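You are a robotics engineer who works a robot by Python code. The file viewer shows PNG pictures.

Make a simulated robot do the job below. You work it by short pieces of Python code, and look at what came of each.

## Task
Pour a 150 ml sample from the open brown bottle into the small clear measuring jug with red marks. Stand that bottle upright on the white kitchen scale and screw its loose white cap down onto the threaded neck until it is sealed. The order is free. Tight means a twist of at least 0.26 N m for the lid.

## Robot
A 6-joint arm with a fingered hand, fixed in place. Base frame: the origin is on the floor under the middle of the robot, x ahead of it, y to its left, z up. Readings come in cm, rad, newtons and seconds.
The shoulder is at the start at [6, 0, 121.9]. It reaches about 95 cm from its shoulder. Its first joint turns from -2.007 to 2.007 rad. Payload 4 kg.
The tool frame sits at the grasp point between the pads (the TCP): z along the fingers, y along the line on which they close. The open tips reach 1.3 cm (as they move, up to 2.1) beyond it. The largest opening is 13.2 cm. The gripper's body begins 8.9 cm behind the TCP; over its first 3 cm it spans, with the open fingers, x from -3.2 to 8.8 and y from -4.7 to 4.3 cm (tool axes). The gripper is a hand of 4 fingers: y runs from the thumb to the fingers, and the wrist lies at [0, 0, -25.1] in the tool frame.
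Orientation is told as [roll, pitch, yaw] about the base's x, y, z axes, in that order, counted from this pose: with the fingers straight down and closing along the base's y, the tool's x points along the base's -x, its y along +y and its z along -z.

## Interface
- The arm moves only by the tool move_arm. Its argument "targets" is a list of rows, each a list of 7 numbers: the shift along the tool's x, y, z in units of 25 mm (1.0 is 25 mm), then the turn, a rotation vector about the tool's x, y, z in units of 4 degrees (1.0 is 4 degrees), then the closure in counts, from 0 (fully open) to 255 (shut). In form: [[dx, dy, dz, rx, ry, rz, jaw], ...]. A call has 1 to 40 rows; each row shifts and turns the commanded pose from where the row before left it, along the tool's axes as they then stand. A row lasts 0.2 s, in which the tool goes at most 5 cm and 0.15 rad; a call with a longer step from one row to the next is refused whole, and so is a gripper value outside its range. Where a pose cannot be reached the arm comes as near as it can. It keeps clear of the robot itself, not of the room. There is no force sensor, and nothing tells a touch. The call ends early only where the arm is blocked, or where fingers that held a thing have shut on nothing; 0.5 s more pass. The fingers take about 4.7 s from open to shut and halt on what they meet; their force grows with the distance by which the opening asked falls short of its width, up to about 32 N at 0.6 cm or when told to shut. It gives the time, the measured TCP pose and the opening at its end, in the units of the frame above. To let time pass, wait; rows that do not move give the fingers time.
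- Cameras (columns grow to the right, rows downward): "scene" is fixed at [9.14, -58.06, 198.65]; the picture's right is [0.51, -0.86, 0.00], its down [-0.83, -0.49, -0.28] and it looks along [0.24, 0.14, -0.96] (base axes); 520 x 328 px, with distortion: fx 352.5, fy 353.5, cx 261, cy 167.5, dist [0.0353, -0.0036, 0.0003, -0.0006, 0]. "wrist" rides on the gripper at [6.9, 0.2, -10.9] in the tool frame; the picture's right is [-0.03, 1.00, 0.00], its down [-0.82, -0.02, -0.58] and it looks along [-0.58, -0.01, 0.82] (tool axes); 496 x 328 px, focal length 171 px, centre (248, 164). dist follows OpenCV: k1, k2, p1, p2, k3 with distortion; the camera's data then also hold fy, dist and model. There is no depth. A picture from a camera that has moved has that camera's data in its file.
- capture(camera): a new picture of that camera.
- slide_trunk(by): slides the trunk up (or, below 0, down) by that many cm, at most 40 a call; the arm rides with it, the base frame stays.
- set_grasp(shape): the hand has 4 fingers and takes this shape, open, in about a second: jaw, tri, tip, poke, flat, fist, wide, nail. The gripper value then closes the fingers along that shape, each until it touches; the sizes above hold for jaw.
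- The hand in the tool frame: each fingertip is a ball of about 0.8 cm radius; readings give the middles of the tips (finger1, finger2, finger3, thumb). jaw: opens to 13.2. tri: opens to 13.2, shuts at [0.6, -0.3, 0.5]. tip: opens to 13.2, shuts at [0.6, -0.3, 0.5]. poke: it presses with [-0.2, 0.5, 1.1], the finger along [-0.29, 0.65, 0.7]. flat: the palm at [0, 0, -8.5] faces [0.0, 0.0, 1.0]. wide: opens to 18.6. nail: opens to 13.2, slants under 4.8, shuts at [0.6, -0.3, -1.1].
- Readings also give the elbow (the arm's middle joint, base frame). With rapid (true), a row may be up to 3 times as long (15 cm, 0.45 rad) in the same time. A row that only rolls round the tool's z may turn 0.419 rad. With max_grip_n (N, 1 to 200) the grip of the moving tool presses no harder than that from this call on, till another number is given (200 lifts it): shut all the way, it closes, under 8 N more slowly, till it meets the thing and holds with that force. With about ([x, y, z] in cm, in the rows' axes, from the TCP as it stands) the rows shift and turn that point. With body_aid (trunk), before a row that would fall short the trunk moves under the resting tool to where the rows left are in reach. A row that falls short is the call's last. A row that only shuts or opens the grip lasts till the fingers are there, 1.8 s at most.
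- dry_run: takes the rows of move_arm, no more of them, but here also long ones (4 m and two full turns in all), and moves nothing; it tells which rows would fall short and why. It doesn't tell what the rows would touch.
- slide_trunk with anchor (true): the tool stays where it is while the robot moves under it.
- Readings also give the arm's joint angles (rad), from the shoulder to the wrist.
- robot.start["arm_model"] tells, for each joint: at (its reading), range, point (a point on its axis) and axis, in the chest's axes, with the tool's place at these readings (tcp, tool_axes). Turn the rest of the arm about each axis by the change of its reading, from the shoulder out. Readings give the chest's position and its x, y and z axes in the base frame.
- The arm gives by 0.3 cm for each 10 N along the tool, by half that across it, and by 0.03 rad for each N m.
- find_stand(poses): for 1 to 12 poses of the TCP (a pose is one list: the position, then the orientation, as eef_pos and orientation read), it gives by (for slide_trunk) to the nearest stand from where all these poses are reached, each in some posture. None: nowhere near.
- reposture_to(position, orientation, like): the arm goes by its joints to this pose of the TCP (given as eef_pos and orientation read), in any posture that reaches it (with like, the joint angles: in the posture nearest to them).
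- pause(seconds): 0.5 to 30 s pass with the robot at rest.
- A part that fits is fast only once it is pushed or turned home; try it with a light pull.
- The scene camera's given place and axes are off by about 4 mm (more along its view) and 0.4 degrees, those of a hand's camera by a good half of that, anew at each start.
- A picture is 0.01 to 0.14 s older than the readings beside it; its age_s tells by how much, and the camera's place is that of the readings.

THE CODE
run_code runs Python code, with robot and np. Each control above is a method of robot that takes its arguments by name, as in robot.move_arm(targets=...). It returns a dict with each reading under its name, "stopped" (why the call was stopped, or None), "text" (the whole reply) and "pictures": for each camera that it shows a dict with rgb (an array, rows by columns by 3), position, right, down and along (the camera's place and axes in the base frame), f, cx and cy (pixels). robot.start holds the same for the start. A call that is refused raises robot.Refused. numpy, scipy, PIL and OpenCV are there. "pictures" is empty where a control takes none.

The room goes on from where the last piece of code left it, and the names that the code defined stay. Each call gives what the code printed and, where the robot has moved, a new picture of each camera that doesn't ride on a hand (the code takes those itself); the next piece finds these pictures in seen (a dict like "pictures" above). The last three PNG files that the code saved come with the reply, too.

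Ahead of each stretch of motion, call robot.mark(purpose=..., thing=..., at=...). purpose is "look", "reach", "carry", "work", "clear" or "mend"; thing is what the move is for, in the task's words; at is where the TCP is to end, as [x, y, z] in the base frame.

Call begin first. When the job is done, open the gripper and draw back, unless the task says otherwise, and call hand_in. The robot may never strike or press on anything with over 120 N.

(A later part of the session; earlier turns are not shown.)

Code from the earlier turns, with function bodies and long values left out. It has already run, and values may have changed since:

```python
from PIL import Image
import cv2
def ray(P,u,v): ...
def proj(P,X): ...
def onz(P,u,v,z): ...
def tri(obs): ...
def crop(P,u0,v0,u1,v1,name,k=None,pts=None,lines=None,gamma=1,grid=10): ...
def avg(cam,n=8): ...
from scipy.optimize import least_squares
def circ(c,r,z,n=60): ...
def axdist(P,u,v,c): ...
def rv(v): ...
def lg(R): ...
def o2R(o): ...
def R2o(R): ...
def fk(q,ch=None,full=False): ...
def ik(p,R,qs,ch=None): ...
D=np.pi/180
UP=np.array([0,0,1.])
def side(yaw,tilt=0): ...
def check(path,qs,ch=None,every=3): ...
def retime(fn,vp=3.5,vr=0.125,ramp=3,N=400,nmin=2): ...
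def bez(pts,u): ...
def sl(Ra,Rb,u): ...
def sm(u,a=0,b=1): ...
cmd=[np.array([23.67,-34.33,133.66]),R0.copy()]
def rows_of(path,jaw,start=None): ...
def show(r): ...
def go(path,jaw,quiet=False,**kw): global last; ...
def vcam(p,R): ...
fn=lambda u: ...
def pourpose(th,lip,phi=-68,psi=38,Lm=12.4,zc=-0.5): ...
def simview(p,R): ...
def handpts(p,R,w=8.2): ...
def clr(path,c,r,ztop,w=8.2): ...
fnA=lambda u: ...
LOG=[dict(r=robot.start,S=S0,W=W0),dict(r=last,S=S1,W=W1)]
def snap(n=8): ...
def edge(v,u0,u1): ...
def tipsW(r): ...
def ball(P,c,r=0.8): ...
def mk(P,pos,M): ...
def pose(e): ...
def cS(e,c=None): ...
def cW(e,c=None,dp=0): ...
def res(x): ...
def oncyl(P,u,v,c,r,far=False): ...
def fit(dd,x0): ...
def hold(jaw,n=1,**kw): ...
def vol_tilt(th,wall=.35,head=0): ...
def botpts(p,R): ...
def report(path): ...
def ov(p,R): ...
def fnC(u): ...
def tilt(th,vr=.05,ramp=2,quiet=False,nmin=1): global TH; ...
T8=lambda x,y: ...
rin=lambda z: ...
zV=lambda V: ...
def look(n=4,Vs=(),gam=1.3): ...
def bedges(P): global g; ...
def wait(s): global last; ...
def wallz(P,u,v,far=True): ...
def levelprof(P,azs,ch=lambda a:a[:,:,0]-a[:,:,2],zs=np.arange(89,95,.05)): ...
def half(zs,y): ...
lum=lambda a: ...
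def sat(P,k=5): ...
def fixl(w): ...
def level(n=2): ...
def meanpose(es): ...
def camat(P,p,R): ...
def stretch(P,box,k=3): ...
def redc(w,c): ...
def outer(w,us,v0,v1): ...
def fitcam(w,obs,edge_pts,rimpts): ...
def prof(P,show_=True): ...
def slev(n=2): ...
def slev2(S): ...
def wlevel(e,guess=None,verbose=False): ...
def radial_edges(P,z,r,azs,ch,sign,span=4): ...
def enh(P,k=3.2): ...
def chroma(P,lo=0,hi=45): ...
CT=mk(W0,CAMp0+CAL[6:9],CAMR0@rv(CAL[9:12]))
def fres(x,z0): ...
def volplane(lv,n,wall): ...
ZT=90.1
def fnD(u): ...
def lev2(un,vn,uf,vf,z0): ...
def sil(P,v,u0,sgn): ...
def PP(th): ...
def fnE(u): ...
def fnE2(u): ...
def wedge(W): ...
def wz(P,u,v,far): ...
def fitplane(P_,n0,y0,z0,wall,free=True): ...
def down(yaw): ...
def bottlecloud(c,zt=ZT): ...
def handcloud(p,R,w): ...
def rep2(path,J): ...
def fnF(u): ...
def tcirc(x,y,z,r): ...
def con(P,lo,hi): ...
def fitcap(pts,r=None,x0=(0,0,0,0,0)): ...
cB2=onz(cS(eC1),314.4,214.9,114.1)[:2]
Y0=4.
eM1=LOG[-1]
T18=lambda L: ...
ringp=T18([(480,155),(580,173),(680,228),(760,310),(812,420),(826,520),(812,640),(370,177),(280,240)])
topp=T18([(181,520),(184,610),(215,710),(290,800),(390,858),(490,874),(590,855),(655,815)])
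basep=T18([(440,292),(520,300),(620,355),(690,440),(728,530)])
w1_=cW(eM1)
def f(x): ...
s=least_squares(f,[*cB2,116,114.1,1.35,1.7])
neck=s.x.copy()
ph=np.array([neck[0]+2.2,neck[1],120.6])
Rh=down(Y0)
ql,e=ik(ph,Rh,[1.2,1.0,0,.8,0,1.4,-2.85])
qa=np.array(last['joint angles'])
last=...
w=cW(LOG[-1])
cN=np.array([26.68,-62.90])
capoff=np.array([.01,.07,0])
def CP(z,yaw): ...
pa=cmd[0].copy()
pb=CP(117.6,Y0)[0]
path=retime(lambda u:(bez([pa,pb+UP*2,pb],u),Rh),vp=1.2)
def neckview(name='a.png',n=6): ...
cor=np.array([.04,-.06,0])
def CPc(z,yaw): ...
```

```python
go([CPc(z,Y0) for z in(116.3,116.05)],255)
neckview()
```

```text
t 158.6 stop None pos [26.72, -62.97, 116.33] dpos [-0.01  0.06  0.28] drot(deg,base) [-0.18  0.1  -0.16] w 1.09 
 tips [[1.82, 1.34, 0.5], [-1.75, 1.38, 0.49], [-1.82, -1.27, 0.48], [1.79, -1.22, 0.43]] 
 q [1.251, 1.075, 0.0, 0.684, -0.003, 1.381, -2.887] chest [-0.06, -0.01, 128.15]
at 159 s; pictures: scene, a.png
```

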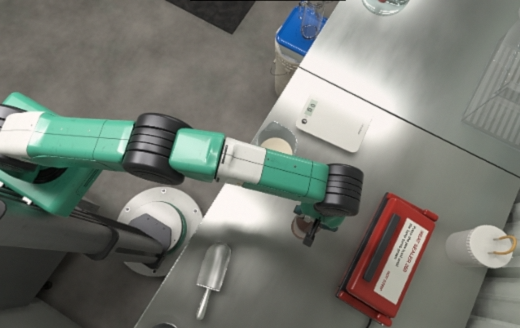

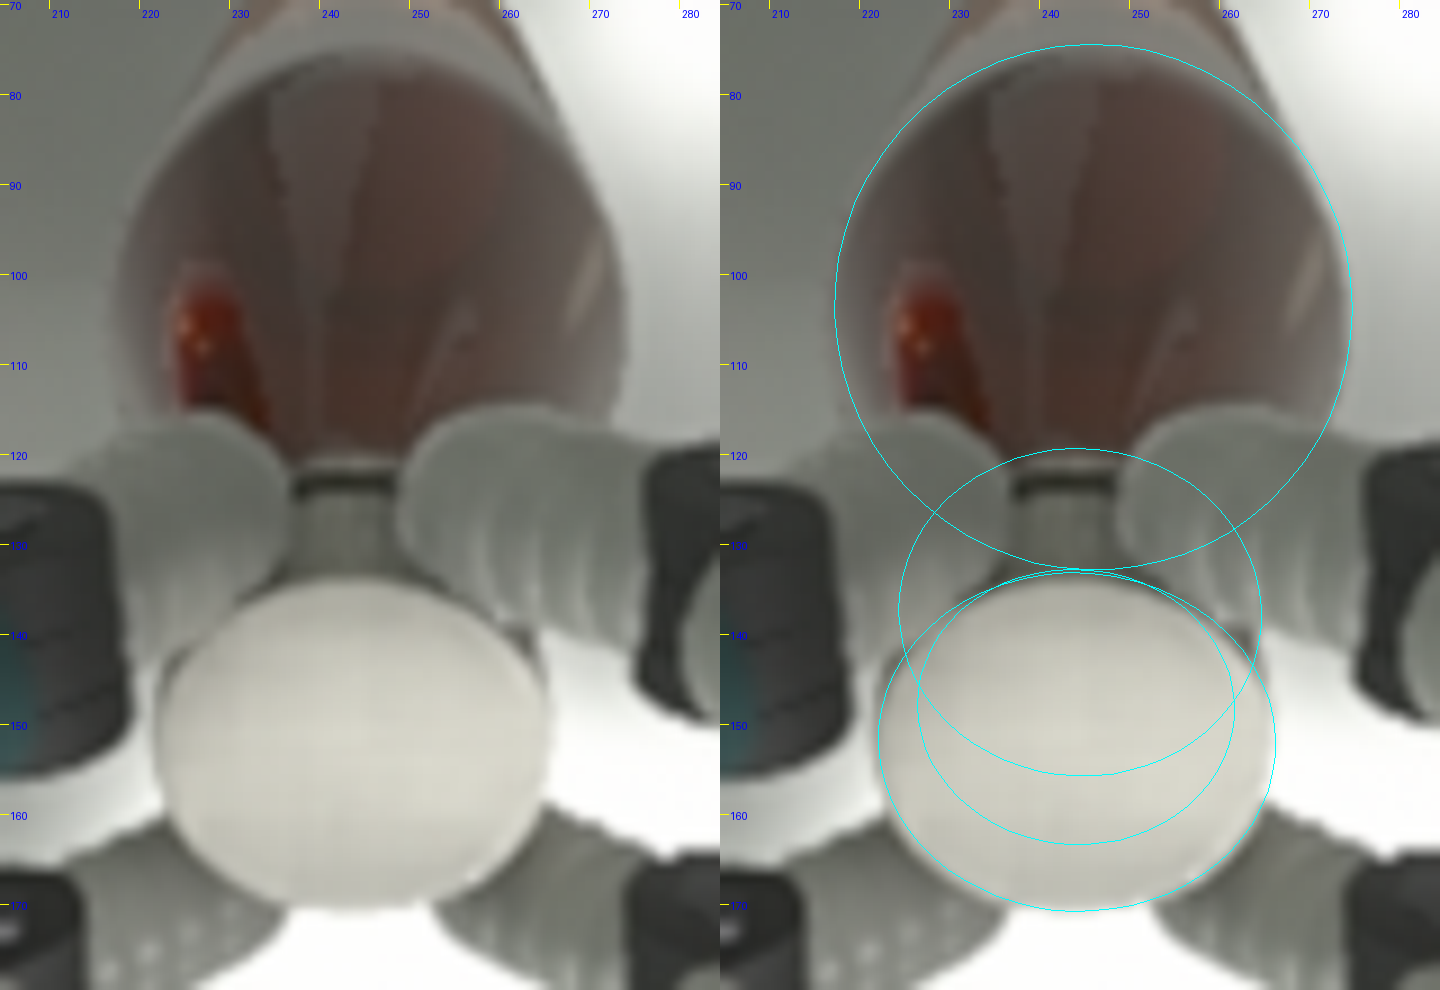

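```python
YW=Y0;ZW=116.05
def turn(dy,z,step=8,**kw):
    global YW,ZW
    n=max(1,int(np.ceil(abs(dy)/step)));path=[CPc(ZW+(z-ZW)*(i+1)/n,YW-dy*(i+1)/n) for i in range(n)];YW-=dy;ZW=z
    r=go(path,255,**kw);p,R=fk(np.array(r['joint angles']));print('  turned',Y0-YW,'fk-eef',(p-r['eef_pos']).round(2),(lg(R@o2R(r['orientation']).T)/D).round(2));return r
robot.mark(purpose='work',thing='screw the white cap onto the bottle',at=[*map(float,cN),115.9])
turn(120,115.9,max_grip_n=12)
neckview()
```

```text
t 162.1 stop None pos [26.77, -62.9, 115.95] dpos [0.12 0.04 0.05] drot(deg,base) [-0.1  -0.33 -0.25] w 1.04 
 tips [[1.79, 1.08, 0.48], [-1.76, 1.28, 0.35], [-1.79, -1.29, 0.46], [1.87, -0.96, 0.36]] 
 q [1.255, 1.077, 0.0, 0.689, 0.005, 1.374, -0.798] chest [-0.06, 0.02, 128.14]
  turned 120.0 fk-eef [-0.06 -0.08  0.02] [0.1  0.04 0.02]
at 162 s; pictures: scene, a.png
```

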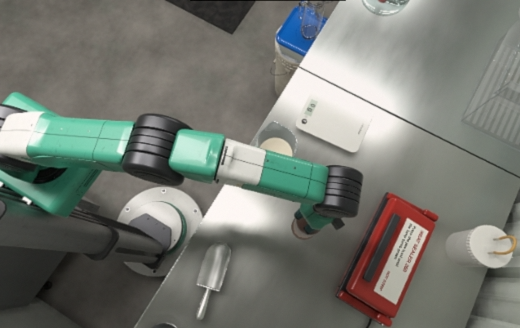

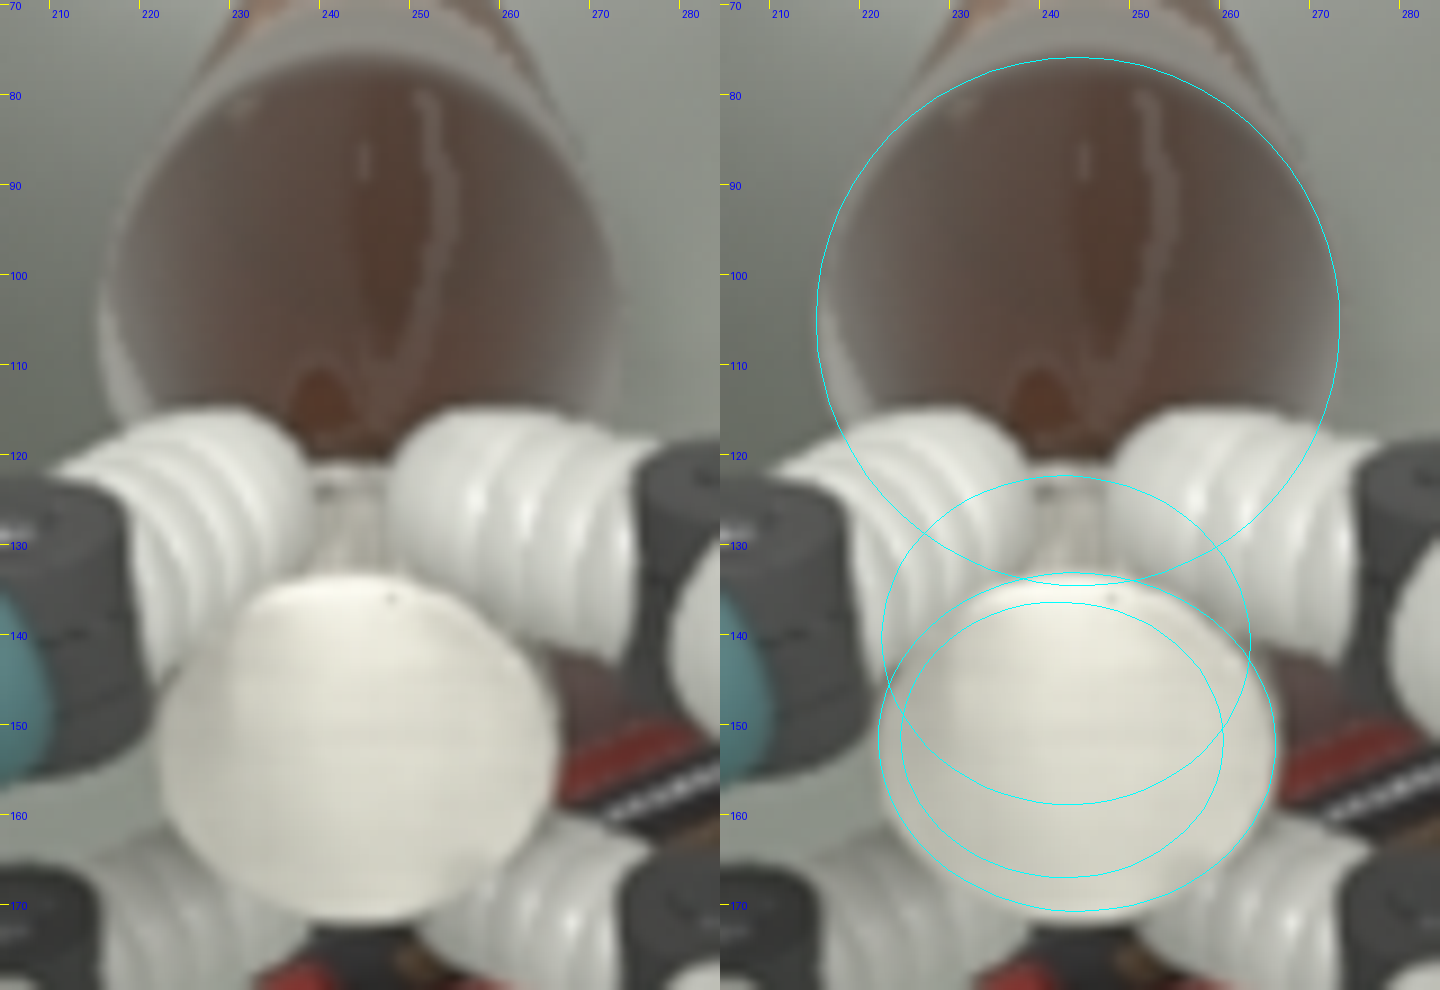

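```python
turn(112,115.35)
neckview()
```

```text
t 165.5 stop None pos [26.82, -62.75, 115.79] dpos [0.05 0.16 0.44] drot(deg,base) [-0.48  0.11 -0.39] w 0.98 
 tips [[1.83, 1.14, 0.42], [-1.76, 1.28, 0.35], [-1.78, -1.15, 0.41], [1.87, -0.96, 0.36]] 
 q [1.25, 1.07, 0.0, 0.71, -0.003, 1.356, 1.166] chest [-0.08, 0.05, 128.15]
  turned 232.0 fk-eef [ 0.   -0.14  0.01] [ 0.13 -0.05  0.01]
at 165 s; pictures: scene, a.png
```

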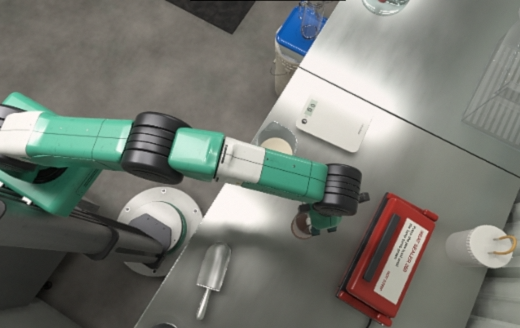

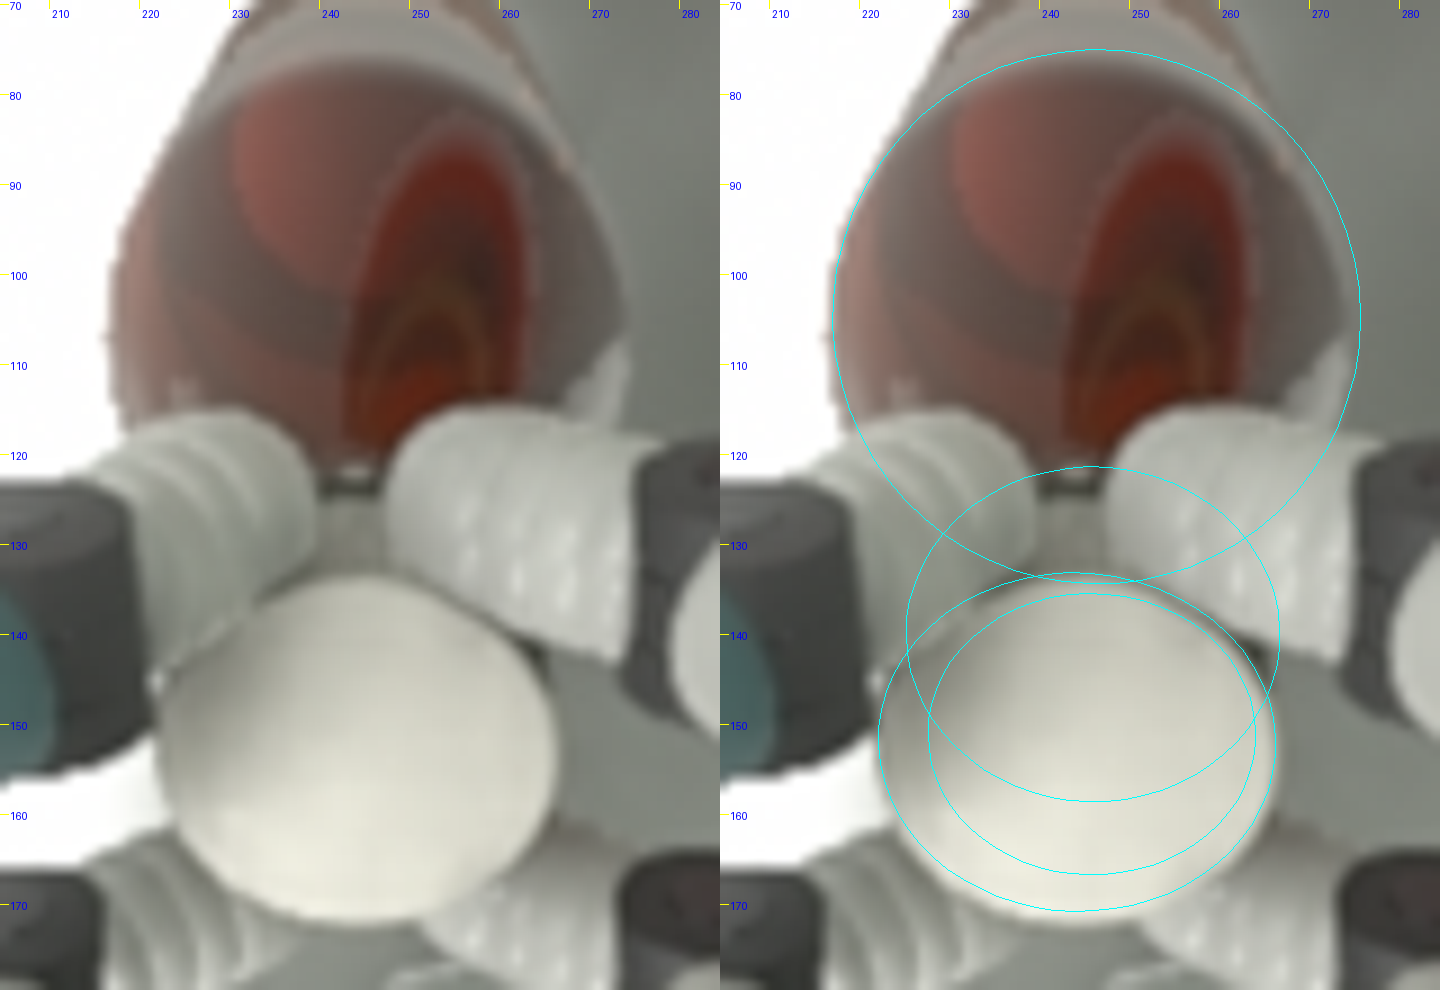

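```python
turn(56,114.95,max_grip_n=20)
neckview('b.png')
turn(44,114.9,step=5.5)
neckview()
```

```text
t 167.3 stop None pos [26.93, -62.95, 115.61] dpos [0.14 0.02 0.66] drot(deg,base) [-0.18 -0.01  0.26] w 0.97 
 tips [[1.86, 1.03, 0.34], [-1.82, 1.21, 0.43], [-1.78, -1.15, 0.41], [2.1, -0.68, 0.31]] 
 q [1.25, 1.084, 0.0, 0.686, 0.0, 1.37, 2.131] chest [-0.04, 0.09, 128.03]
  turned 288.0 fk-eef [ 0.01 -0.05 -0.01] [ 0.1  -0.02  0.03]
t 169.5 stop None pos [26.65, -62.91, 115.64] dpos [-0.12  0.1   0.74] drot(deg,base) [-0.32 -0.13 -0.2 ] w 0.98 
 tips [[1.82, 0.87, 0.27], [-1.79, 1.12, 0.27], [-1.78, -1.15, 0.41], [1.99, -0.62, 0.3]] 
 q [1.253, 1.08, 0.0, 0.696, 0.002, 1.36, 2.902] chest [-0.06, 0.1, 128.03]
  turned 332.0 fk-eef [ 0.15 -0.16 -0.08] [ 0.06 -0.08  0.12]
at 170 s; pictures: scene, b.png, a.png
```

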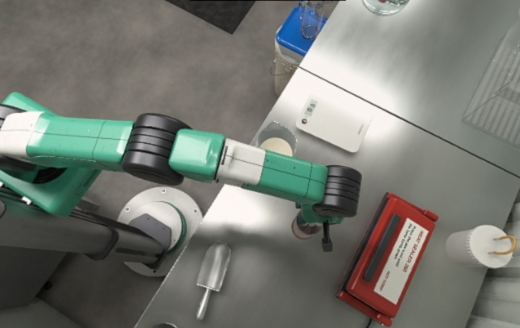

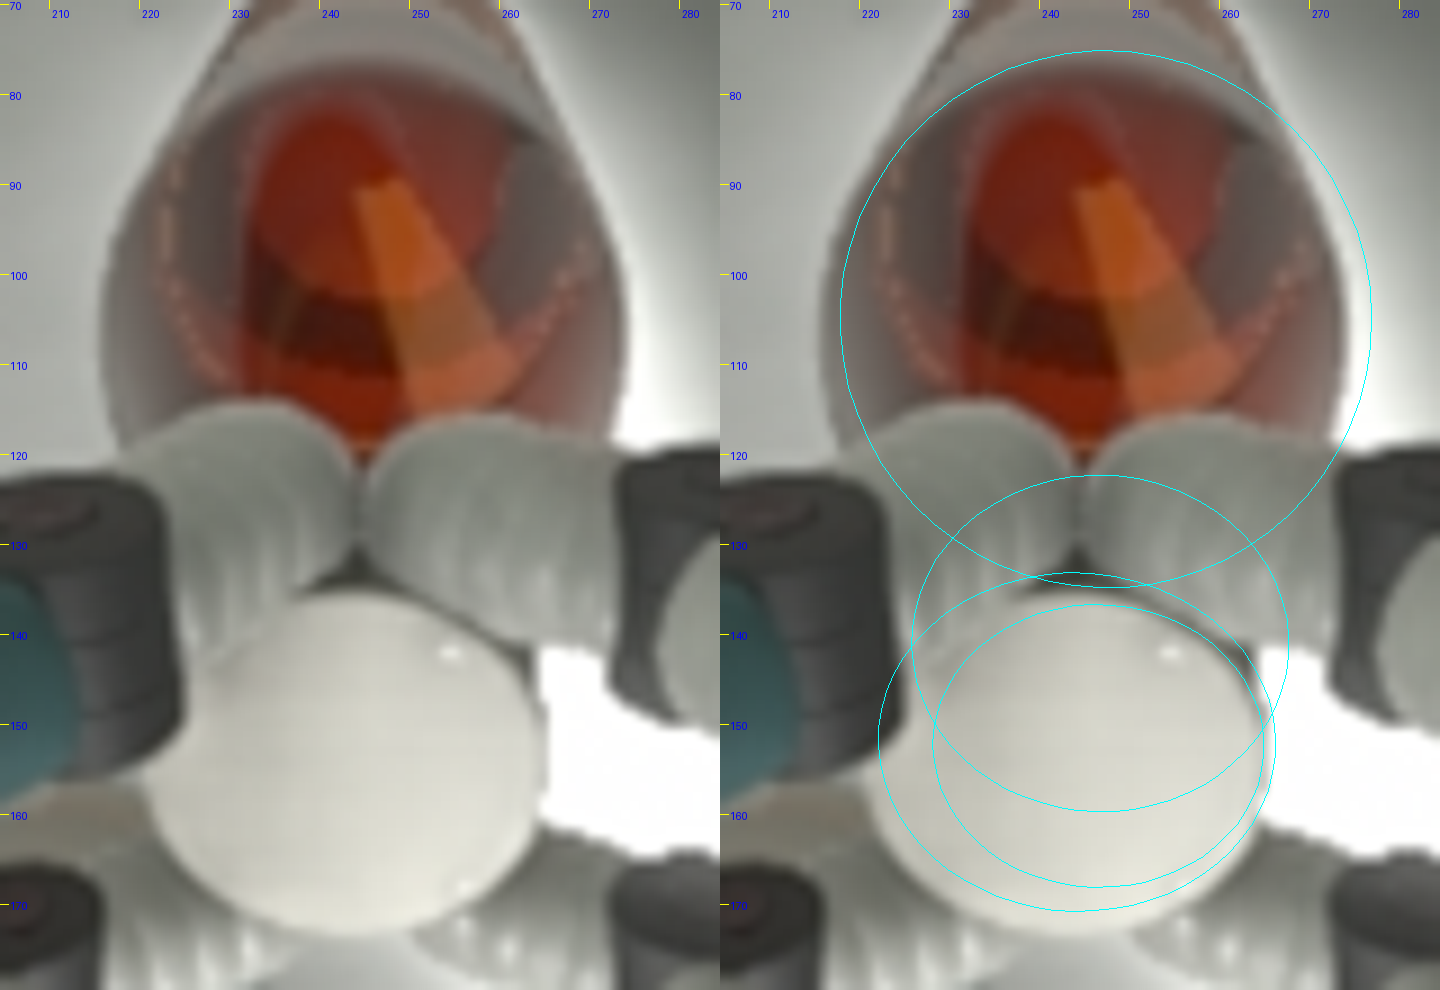

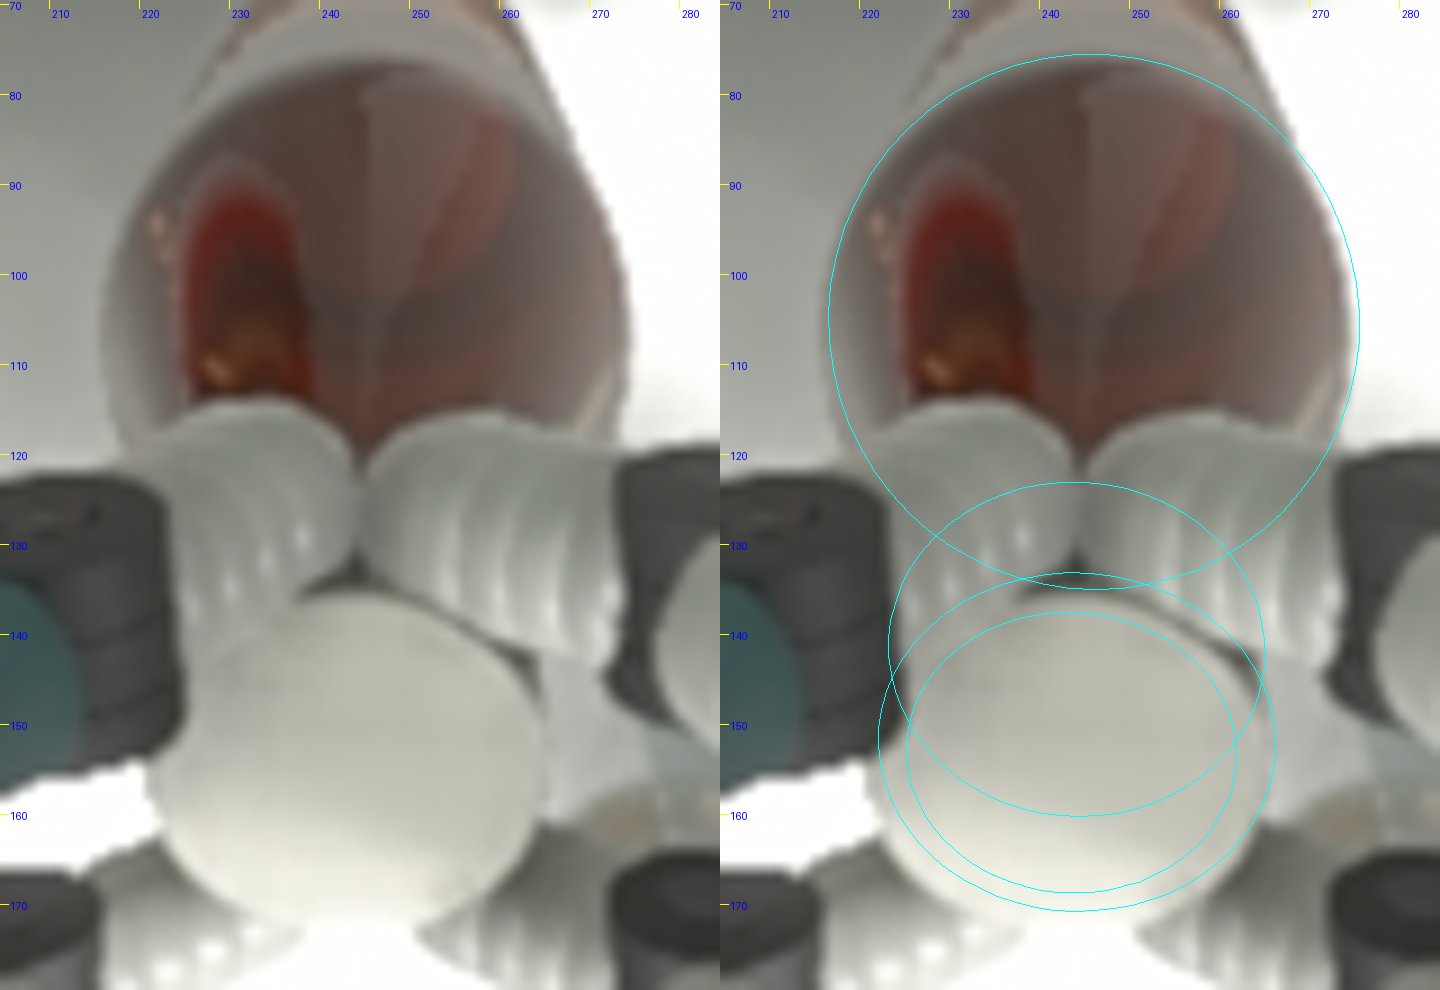

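```python
eT1=LOG[-1];print('cmd q',ik(*cmd,last['joint angles'])[0].round(3))
ZW=115.2
go([CPc(ZW,YW)],255,quiet=True);show(last);S,W=snap(4);eT2=LOG[-1]
hold(150,max_grip_n=200)
neckview();eT3=LOG[-1]
def relrot(Wa,Wb):
    a=cv2.cvtColor(Wa['rgb'].astype(np.uint8),cv2.COLOR_RGB2GRAY);b=cv2.cvtColor(Wb['rgb'].astype(np.uint8),cv2.COLOR_RGB2GRAY)
    m=np.full(a.shape,255,np.uint8);m[105:,70:410]=0;m[250:]=0;m[40:,200:290]=0
    p=cv2.goodFeaturesToTrack(a,200,.01,6,mask=m);q,st,er=cv2.calcOpticalFlowPyrLK(a,b,p,None,winSize=(13,13),maxLevel=2);return p[st[:,0]==1,0],q[st[:,0]==1,0]
def yawchg(ea,eb):
    p,q=relrot(ea['W'],eb['W']);w=cW(ea)
    X=np.array([onz(w,*x,ZT) for x in p]);fl=X[:,1]>-35;X[fl]=np.array([onz(w,*x,0) for x in p[fl]]).reshape(-1,3)
    ok=np.array([ray(w,*x)[1][2]<-.15 for x in p]);X,q=X[ok],q[ok];pp,R=pose(ea)
    s=least_squares(lambda x:(proj(camat(w,pp+x[:3],rv(x[3:])@R),X)-q).ravel(),np.zeros(6),loss='cauchy',f_scale=.2);print(len(X),'dpos',s.x[:3].round(2),'drot',(s.x[3:]/D).round(2),np.median(np.abs(s.fun)).round(2))
yawchg(eT1,eT2);yawchg(eT1,eT3)
crop(eT3['W'],0,0,496,328,'b.png',k=2,grid=50)
```

```text
cmd q [ 1.252  1.087  0.     0.702 -0.     1.352  2.902]
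t 170.2 stop None pos [26.66, -62.88, 115.68] dpos [-0.11  0.13  0.48] drot(deg,base) [-0.21 -0.2  -0.26] w 0.97 
 tips [[1.82, 0.87, 0.27], [-1.79, 1.12, 0.27], [-1.78, -1.15, 0.41], [1.99, -0.62, 0.3]] 
 q [1.253, 1.08, 0.0, 0.691, 0.002, 1.367, 2.904] chest [-0.03, 0.06, 128.02]
t 171.5 stop None pos [26.77, -62.99, 115.34] dpos [0.   0.02 0.14] drot(deg,base) [-0.13 -0.01 -0.03] w 5.62 
 tips [[1.78, 3.63, 0.62], [-1.78, 3.58, 0.44], [-1.78, -3.54, 0.46], [1.83, -3.65, 0.5]] 
 q [1.253, 1.082, 0.0, 0.7, -0.002, 1.358, 2.904] chest [-0.1, 0.11, 128.15]
122 dpos [0.05 0.07 0.09] drot [ 0.18  0.13 -0.14] 0.28
126 dpos [-0.    0.05 -0.42] drot [0.23 0.23 0.03] 0.24
at 172 s; pictures: scene, a.png, b.png
```

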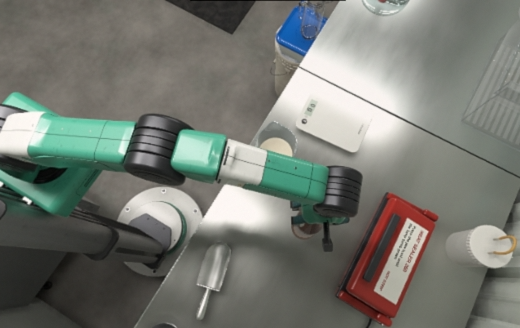

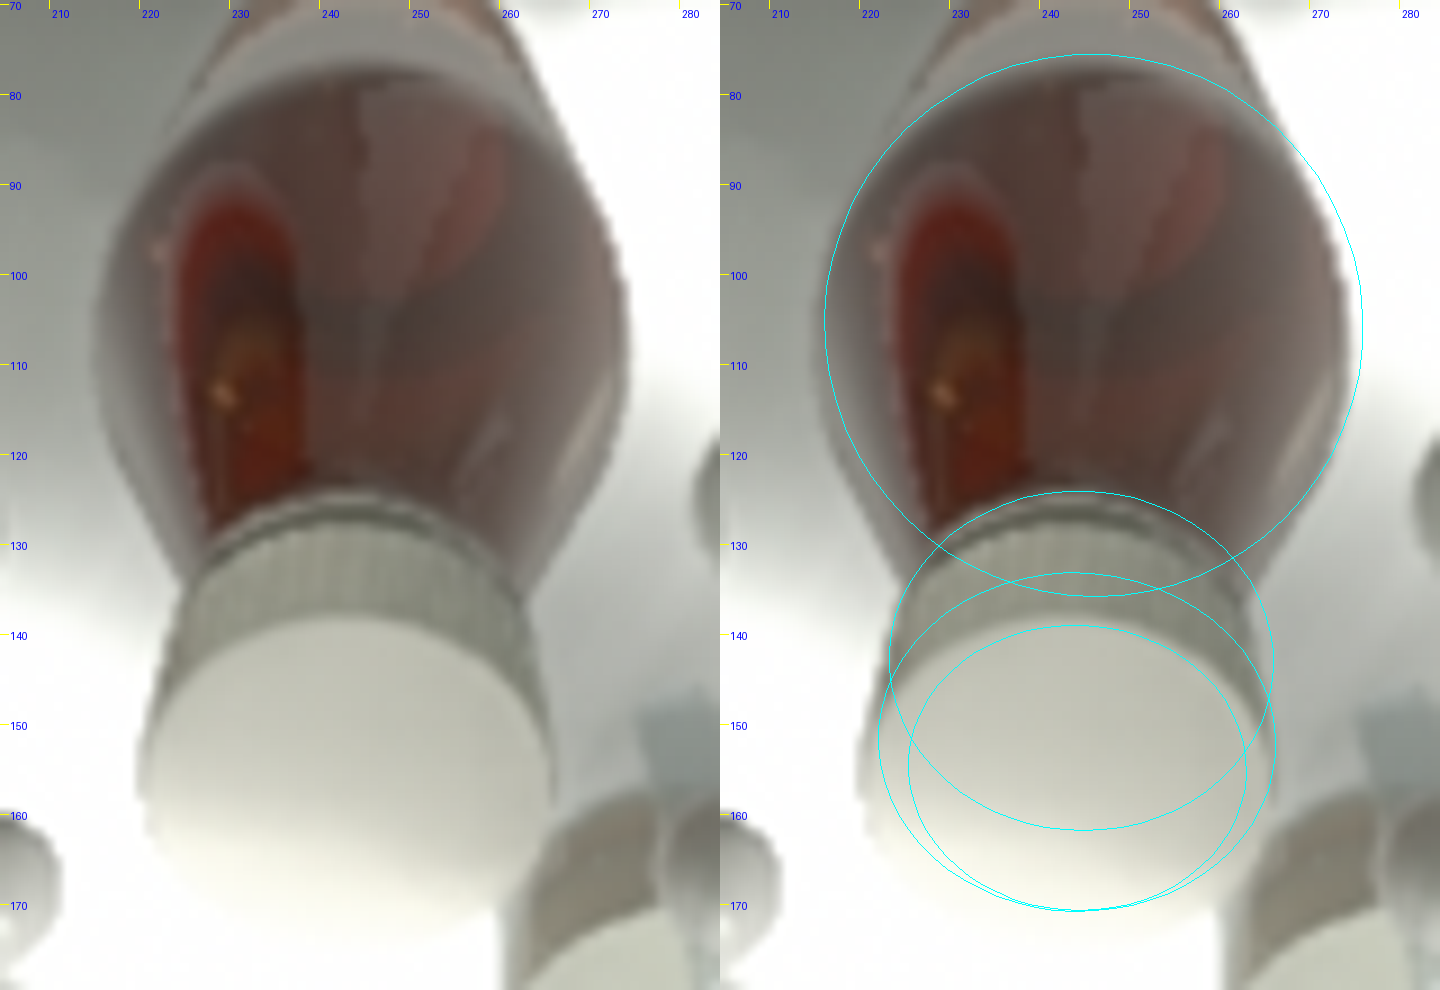

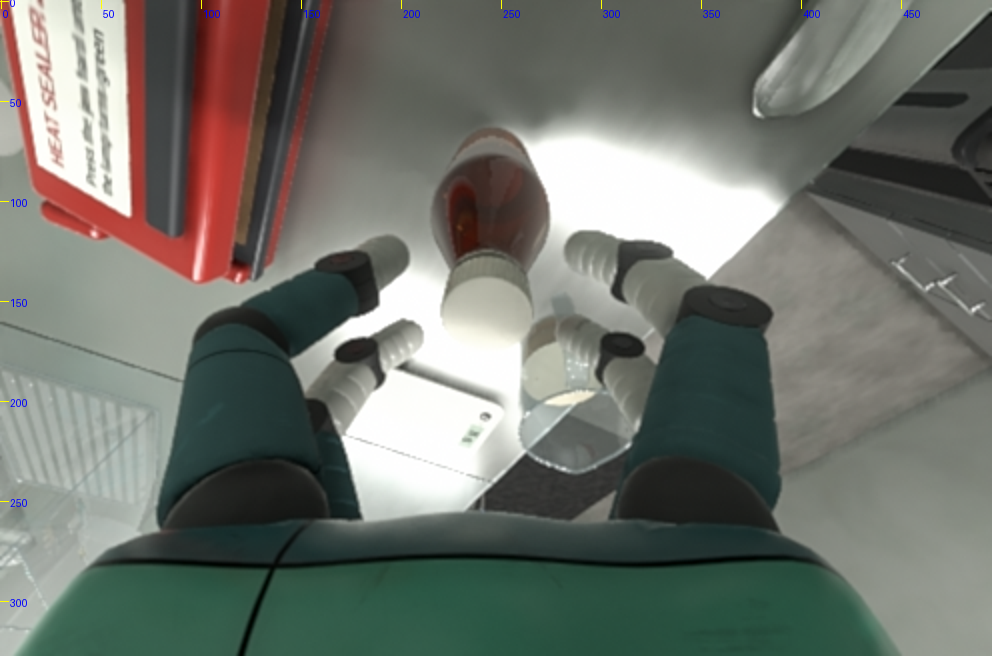

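```python
def gap(e):
    W=e['W'];y=W['rgb'][112:145,239:248].mean((1,2));return np.round(y).astype(int)
print(gap(eT3))
P7=[(205+x/9-.5,70+y/9-.5) for x,y in[(340,614),(420,627),(490,668),(540,735),(556,790),(260,630),(195,678),(150,745),(138,790),(148,835)]]
def fitflat(pts,r=1.64):
    def f(x):
        o=[]
        for u,v in pts:
            oo,d=ray(CT,u,v);X=oo+d*(x[2]-oo[2])/d[2];o.append(np.linalg.norm(X-x)-r)
        return o
    return least_squares(f,[0,0,0]).x
c=fitflat(P7);p,R=pose(eT3);print(c.round(2),(p+R@c).round(2))
capoff=np.zeros(3);cor=np.array([.07,-.06,0])
robot.mark(purpose='reach',thing='white cap, for a second stroke',at=[*map(float,cN),115.8])
ZW=115.8;steps=[6,16]+[23]*9+[18,10,3];path=[]
for i,s_ in enumerate(steps): YW+=s_;path.append(CPc(ZW,YW))
go(path,np.linspace(150,185,len(path)).round());print(YW)
neckview();eT4=LOG[-1];print(gap(eT4))
```

```text
[ 46  47  47  47  46  46  45  44  44  45  45  46  66  94  77  69  99 122
 124 122 122 123 123 123 122 120 138 166 174 174 174 175 176]
[-0.03  0.01 -0.76] [ 26.78 -62.92 116.07]
t 174.8 stop None pos [26.68, -63.02, 115.68] dpos [-0.07 -0.06 -0.12] drot(deg,base) [-0.05 -0.02  0.1 ] w 3.42 
 tips [[1.79, 2.6, 0.55], [-1.78, 2.65, 0.47], [-1.78, -2.63, 0.5], [1.75, -2.59, 0.56]] 
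 q [1.253, 1.08, 0.0, 0.693, 0.0, 1.368, -1.639] chest [-0.09, 0.11, 128.15]
-68.0
[ 41  39  39  39  37  37  42  47  44  43 103 167 142 137 174 182 177 174
 171 169 166 165 180 205 204 198 198 198 197 196 197 197 197]
at 175 s; pictures: scene, a.png
```

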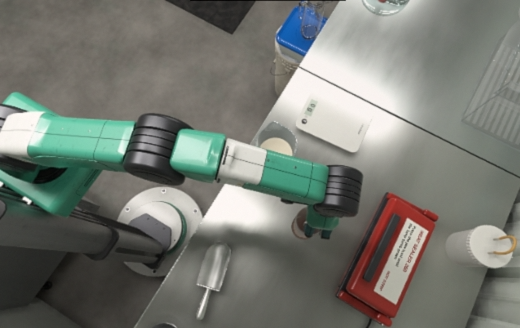

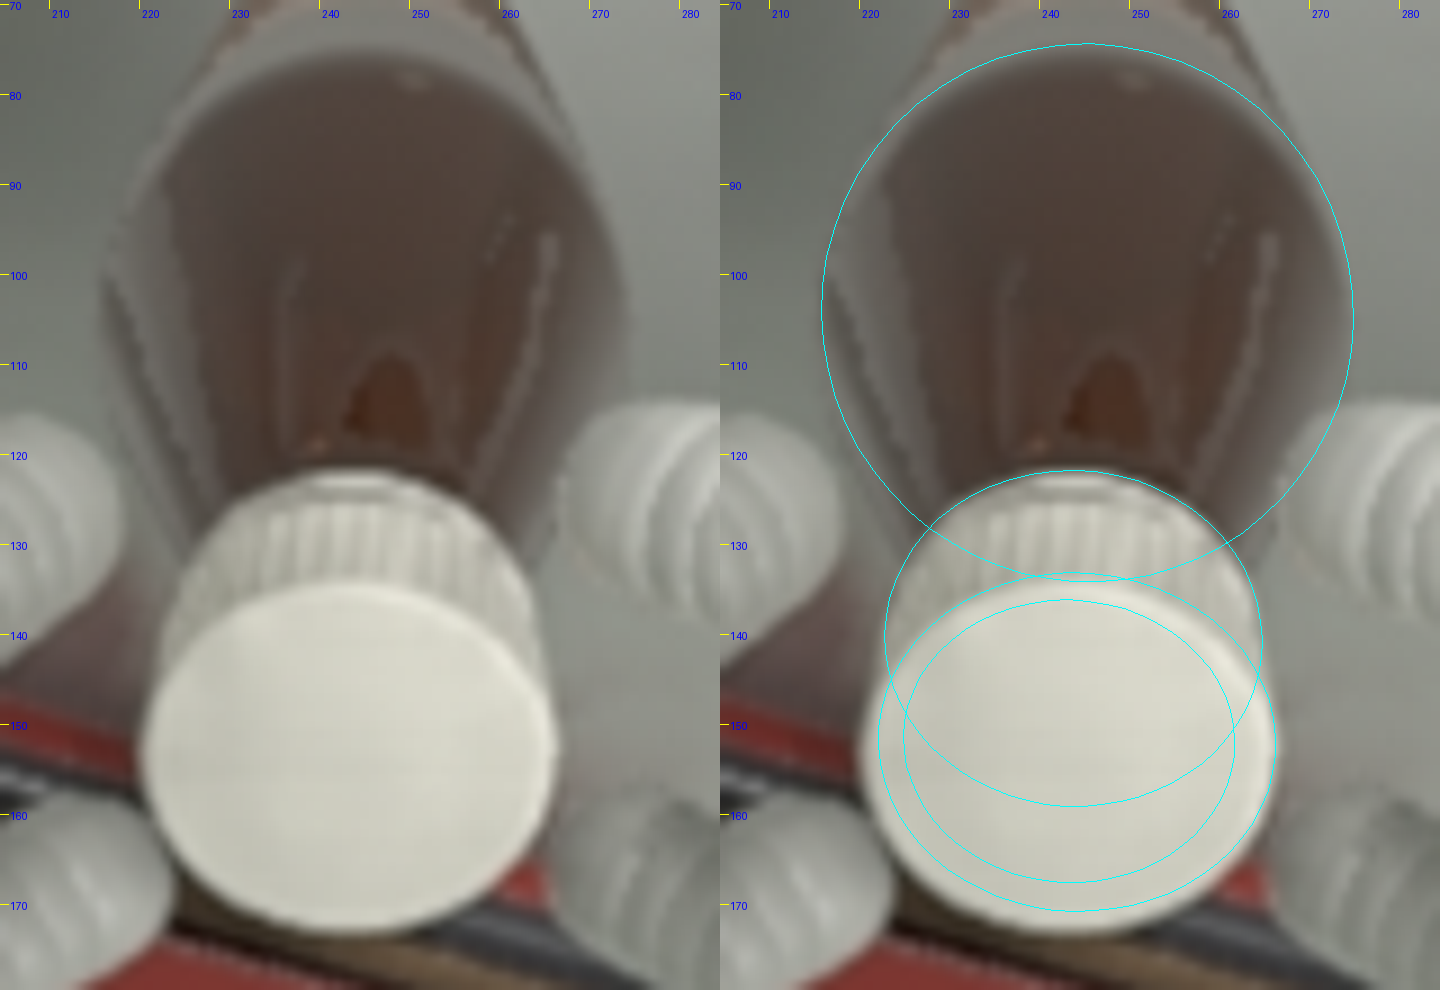

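```python
ZW=116.1;go([CPc(ZW,YW)],195,quiet=True)
hold(255,2,max_grip_n=14)
robot.mark(purpose='work',thing='screw the white cap tight',at=[*map(float,cN),115.7])
YB=YW;TL=[]
def step(dy,z,**kw):
    r=turn(dy,z,**kw);S,W=snap(4);q=ik(*cmd,r['joint angles'])[0];TL.append(LOG[-1])
    print('  2nd stroke',YB-YW,'dq',(np.array(r['joint angles'])-q).round(3));print(gap(LOG[-1]))
step(16,114.9,step=4)
step(48,114.85)
step(48,114.8)
neckview()
```

```text
t 177.7 stop None pos [26.68, -63.04, 115.76] dpos [-0.07 -0.08 -0.34] drot(deg,base) [ 0.05  0.02 -0.01] w 1.02 
 tips [[1.81, 1.33, 0.48], [-1.76, 1.24, 0.34], [-1.77, -1.1, 0.39], [1.91, -0.95, 0.41]] 
 q [1.253, 1.075, 0.0, 0.693, 0.0, 1.372, -1.637] chest [-0.08, 0.06, 128.15]
t 178.9 stop None pos [26.85, -62.97, 115.65] dpos [ 0.1  -0.01  0.75] drot(deg,base) [-0.23 -0.02  0.41] w 1.08 
 tips [[1.86, 1.19, 0.35], [-1.76, 1.24, 0.34], [-1.84, -1.08, 0.37], [1.91, -0.95, 0.41]] 
 q [1.251, 1.079, 0.0, 0.696, -0.002, 1.361, -1.361] chest [-0.02, 0.1, 128.13]
  turned 88.0 fk-eef [-0.02 -0.08 -0.02] [-0.11  0.03 -0.07]
  2nd stroke 16.0 dq [-0.001 -0.005  0.    -0.013 -0.002  0.012 -0.004]
[ 39  38  38  37  37  37  43  51  50  57  91 129 130 131 137 137 138 138
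 138 137 134 140 166 186 178 172 171 169 170 171 171 170 170]
t 180.5 stop None pos [26.8, -62.93, 115.64] dpos [0.05 0.03 0.79] drot(deg,base) [-0.77 -0.    0.16] w 1.07 
 tips [[1.86, 1.19, 0.35], [-1.76, 1.24, 0.34], [-1.71, -1.02, 0.44], [1.75, -0.96, 0.52]] 
 q [1.251, 1.07, 0.0, 0.716, -0.003, 1.344, -0.52] chest [-0.02, 0.14, 128.12]
  turned 136.0 fk-eef [ 0.   -0.12 -0.02] [ 0.09 -0.05 -0.  ]
  2nd stroke 64.0 dq [-0.001 -0.014  0.     0.006 -0.003 -0.003 -0.001]
[ 60  58  56  54  52  53  56  54  51  53  86 125 119 130 167 175 174 176
 178 180 180 185 214 251 251 246 240 236 234 233 230 229 227]
t 182.3 stop None pos [26.71, -63.05, 115.72] dpos [-0.04 -0.09  0.92] drot(deg,base) [-0.4  -0.29  0.03] w 1.06 
 tips [[1.86, 1.19, 0.35], [-1.76, 1.24, 0.34], [-1.71, -1.02, 0.44], [1.75, -0.96, 0.52]] 
 q [1.255, 1.077, 0.0, 0.702, 0.002, 1.356, 0.314] chest [-0.02, 0.13, 128.12]
  turned 184.0 fk-eef [-0.04 -0.04 -0.14] [0.08 0.07 0.05]
  2nd stroke 112.0 dq [ 0.003 -0.008  0.    -0.009  0.002  0.01  -0.004]
[ 45  47  48  49  52  54  48  44  44  46  74 110 105 105 119 121 121 123
 127 131 133 141 161 159 157 154 155 156 155 157 161 165 168]
at 182 s; pictures: scene, a.png
```

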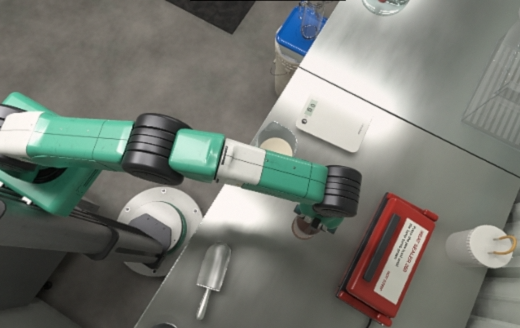

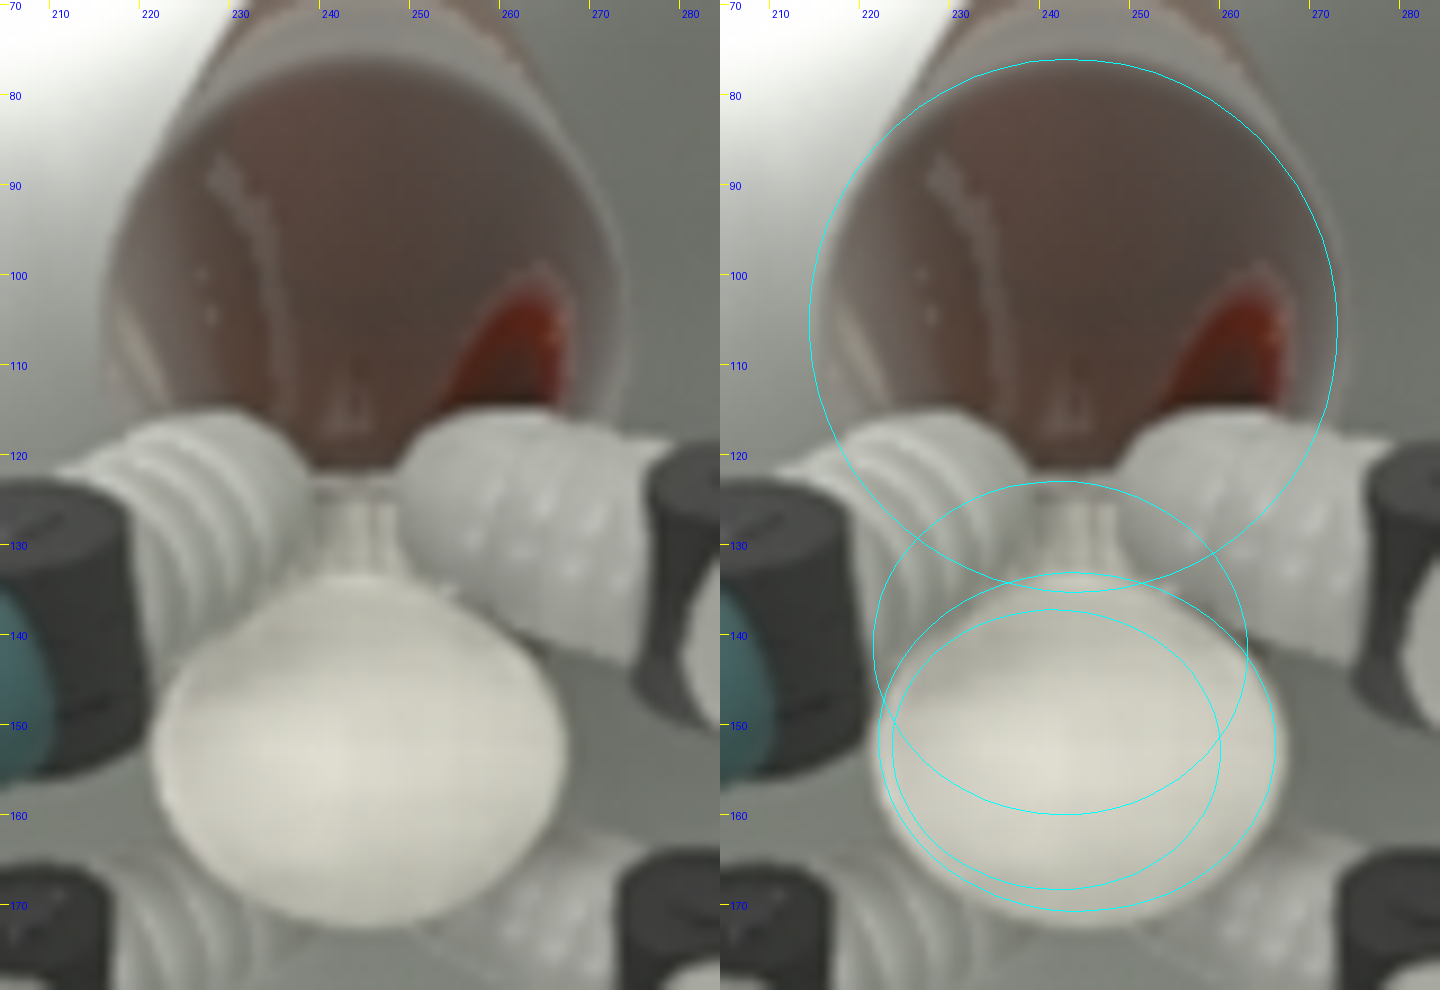

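```python
ims=[]
for e in [eT4]+TL:
    W=e['W'];a=W['rgb'][126:132,238:250].mean(2);lo,hi=a.mean()-35,a.mean()+35
    ims.append(np.array(crop(con(W,lo,hi),232,116,256,142,'t.jpg',k=15)));print(np.round(a[1:5].mean(0)-a.mean()).astype(int))
ims2=[np.array(crop(e['S'],285,208,321,247,'t.jpg',k=10)) for e in [eT4]+TL]
ims3=[np.array(crop(e['W'],208,52,280,130,'t.jpg',k=5)) for e in [eT4]+TL]
Image.fromarray(np.vstack([np.hstack(ims),np.hstack(ims2),np.hstack(ims3)])).save('a.png')
```

```text
[-5  1 -7 -8  7  7 -2  2 12  3  4  6]
[ -8 -10 -10  -9  13  11  -1  -2  11  13   3 -15]
[-18 -16 -13 -13   0  12  15  10   2  10   8   7]
[-16 -17 -21 -11  -2   5  16  16   2  12  15 -10]
at 182 s; pictures: a.png
```

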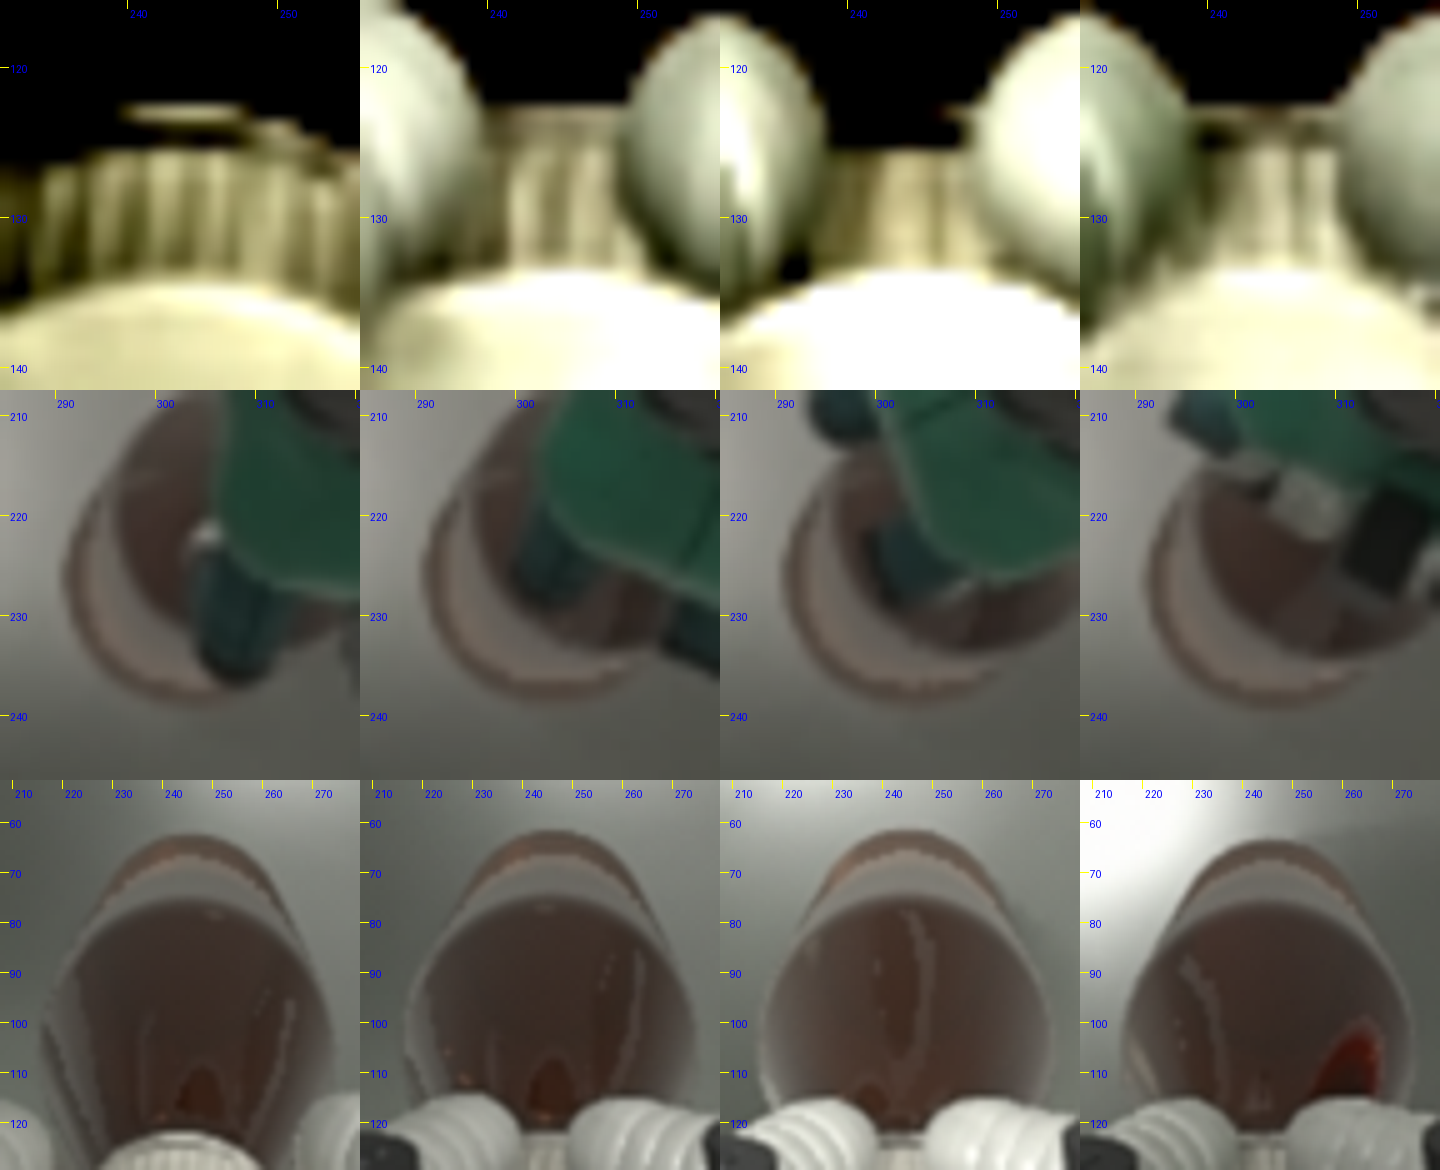

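```python
step(12,113.95,step=3,max_grip_n=28)
if not last['stopped']: step(24,113.9,step=3)
neckview()
```

```text
t 183.6 stop None pos [26.66, -63.03, 115.44] dpos [-0.09 -0.07  1.49] drot(deg,base) [-0.81  0.05  0.45] w 1.07 
 tips [[1.8, 1.03, 0.21], [-1.78, 0.92, 0.35], [-1.87, -0.93, 0.2], [2.08, -0.47, 0.24]] 
 q [1.251, 1.079, 0.0, 0.71, -0.005, 1.342, 0.524] chest [-0.12, 0.15, 128.1]
  turned 196.0 fk-eef [ 0.13 -0.13 -0.23] [ 0.15  0.03 -0.08]
  2nd stroke 124.0 dq [-0.001 -0.011  0.    -0.018 -0.005  0.018 -0.004]
[ 44  49  65  82  95 105 110 116 123 124 124 124 122 118 114 110 106 103
 100  99  95  88  84  96 136 160 165 167 168 172 177 181 183]
t 185.6 stop None pos [26.7, -63.05, 115.41] dpos [-0.05 -0.09  1.51] drot(deg,base) [-0.51  0.08  0.33] w 1.02 
 tips [[1.8, 1.03, 0.21], [-1.72, 0.87, 0.2], [-1.87, -0.93, 0.2], [2.15, -0.46, 0.19]] 
 q [1.251, 1.086, 0.0, 0.693, -0.003, 1.356, 0.942] chest [-0.09, 0.16, 128.1]
  turned 220.0 fk-eef [ 0.14 -0.12 -0.15] [ 0.1  -0.04  0.07]
  2nd stroke 148.0 dq [-0.001 -0.004  0.    -0.036 -0.003  0.034 -0.005]
[ 47  56  75  93 107 117 122 128 131 133 133 133 131 126 121 116 110 106
 103 101  96  89  81  95 130 142 142 142 140 139 137 135 135]
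at 186 s; pictures: scene, a.png
```

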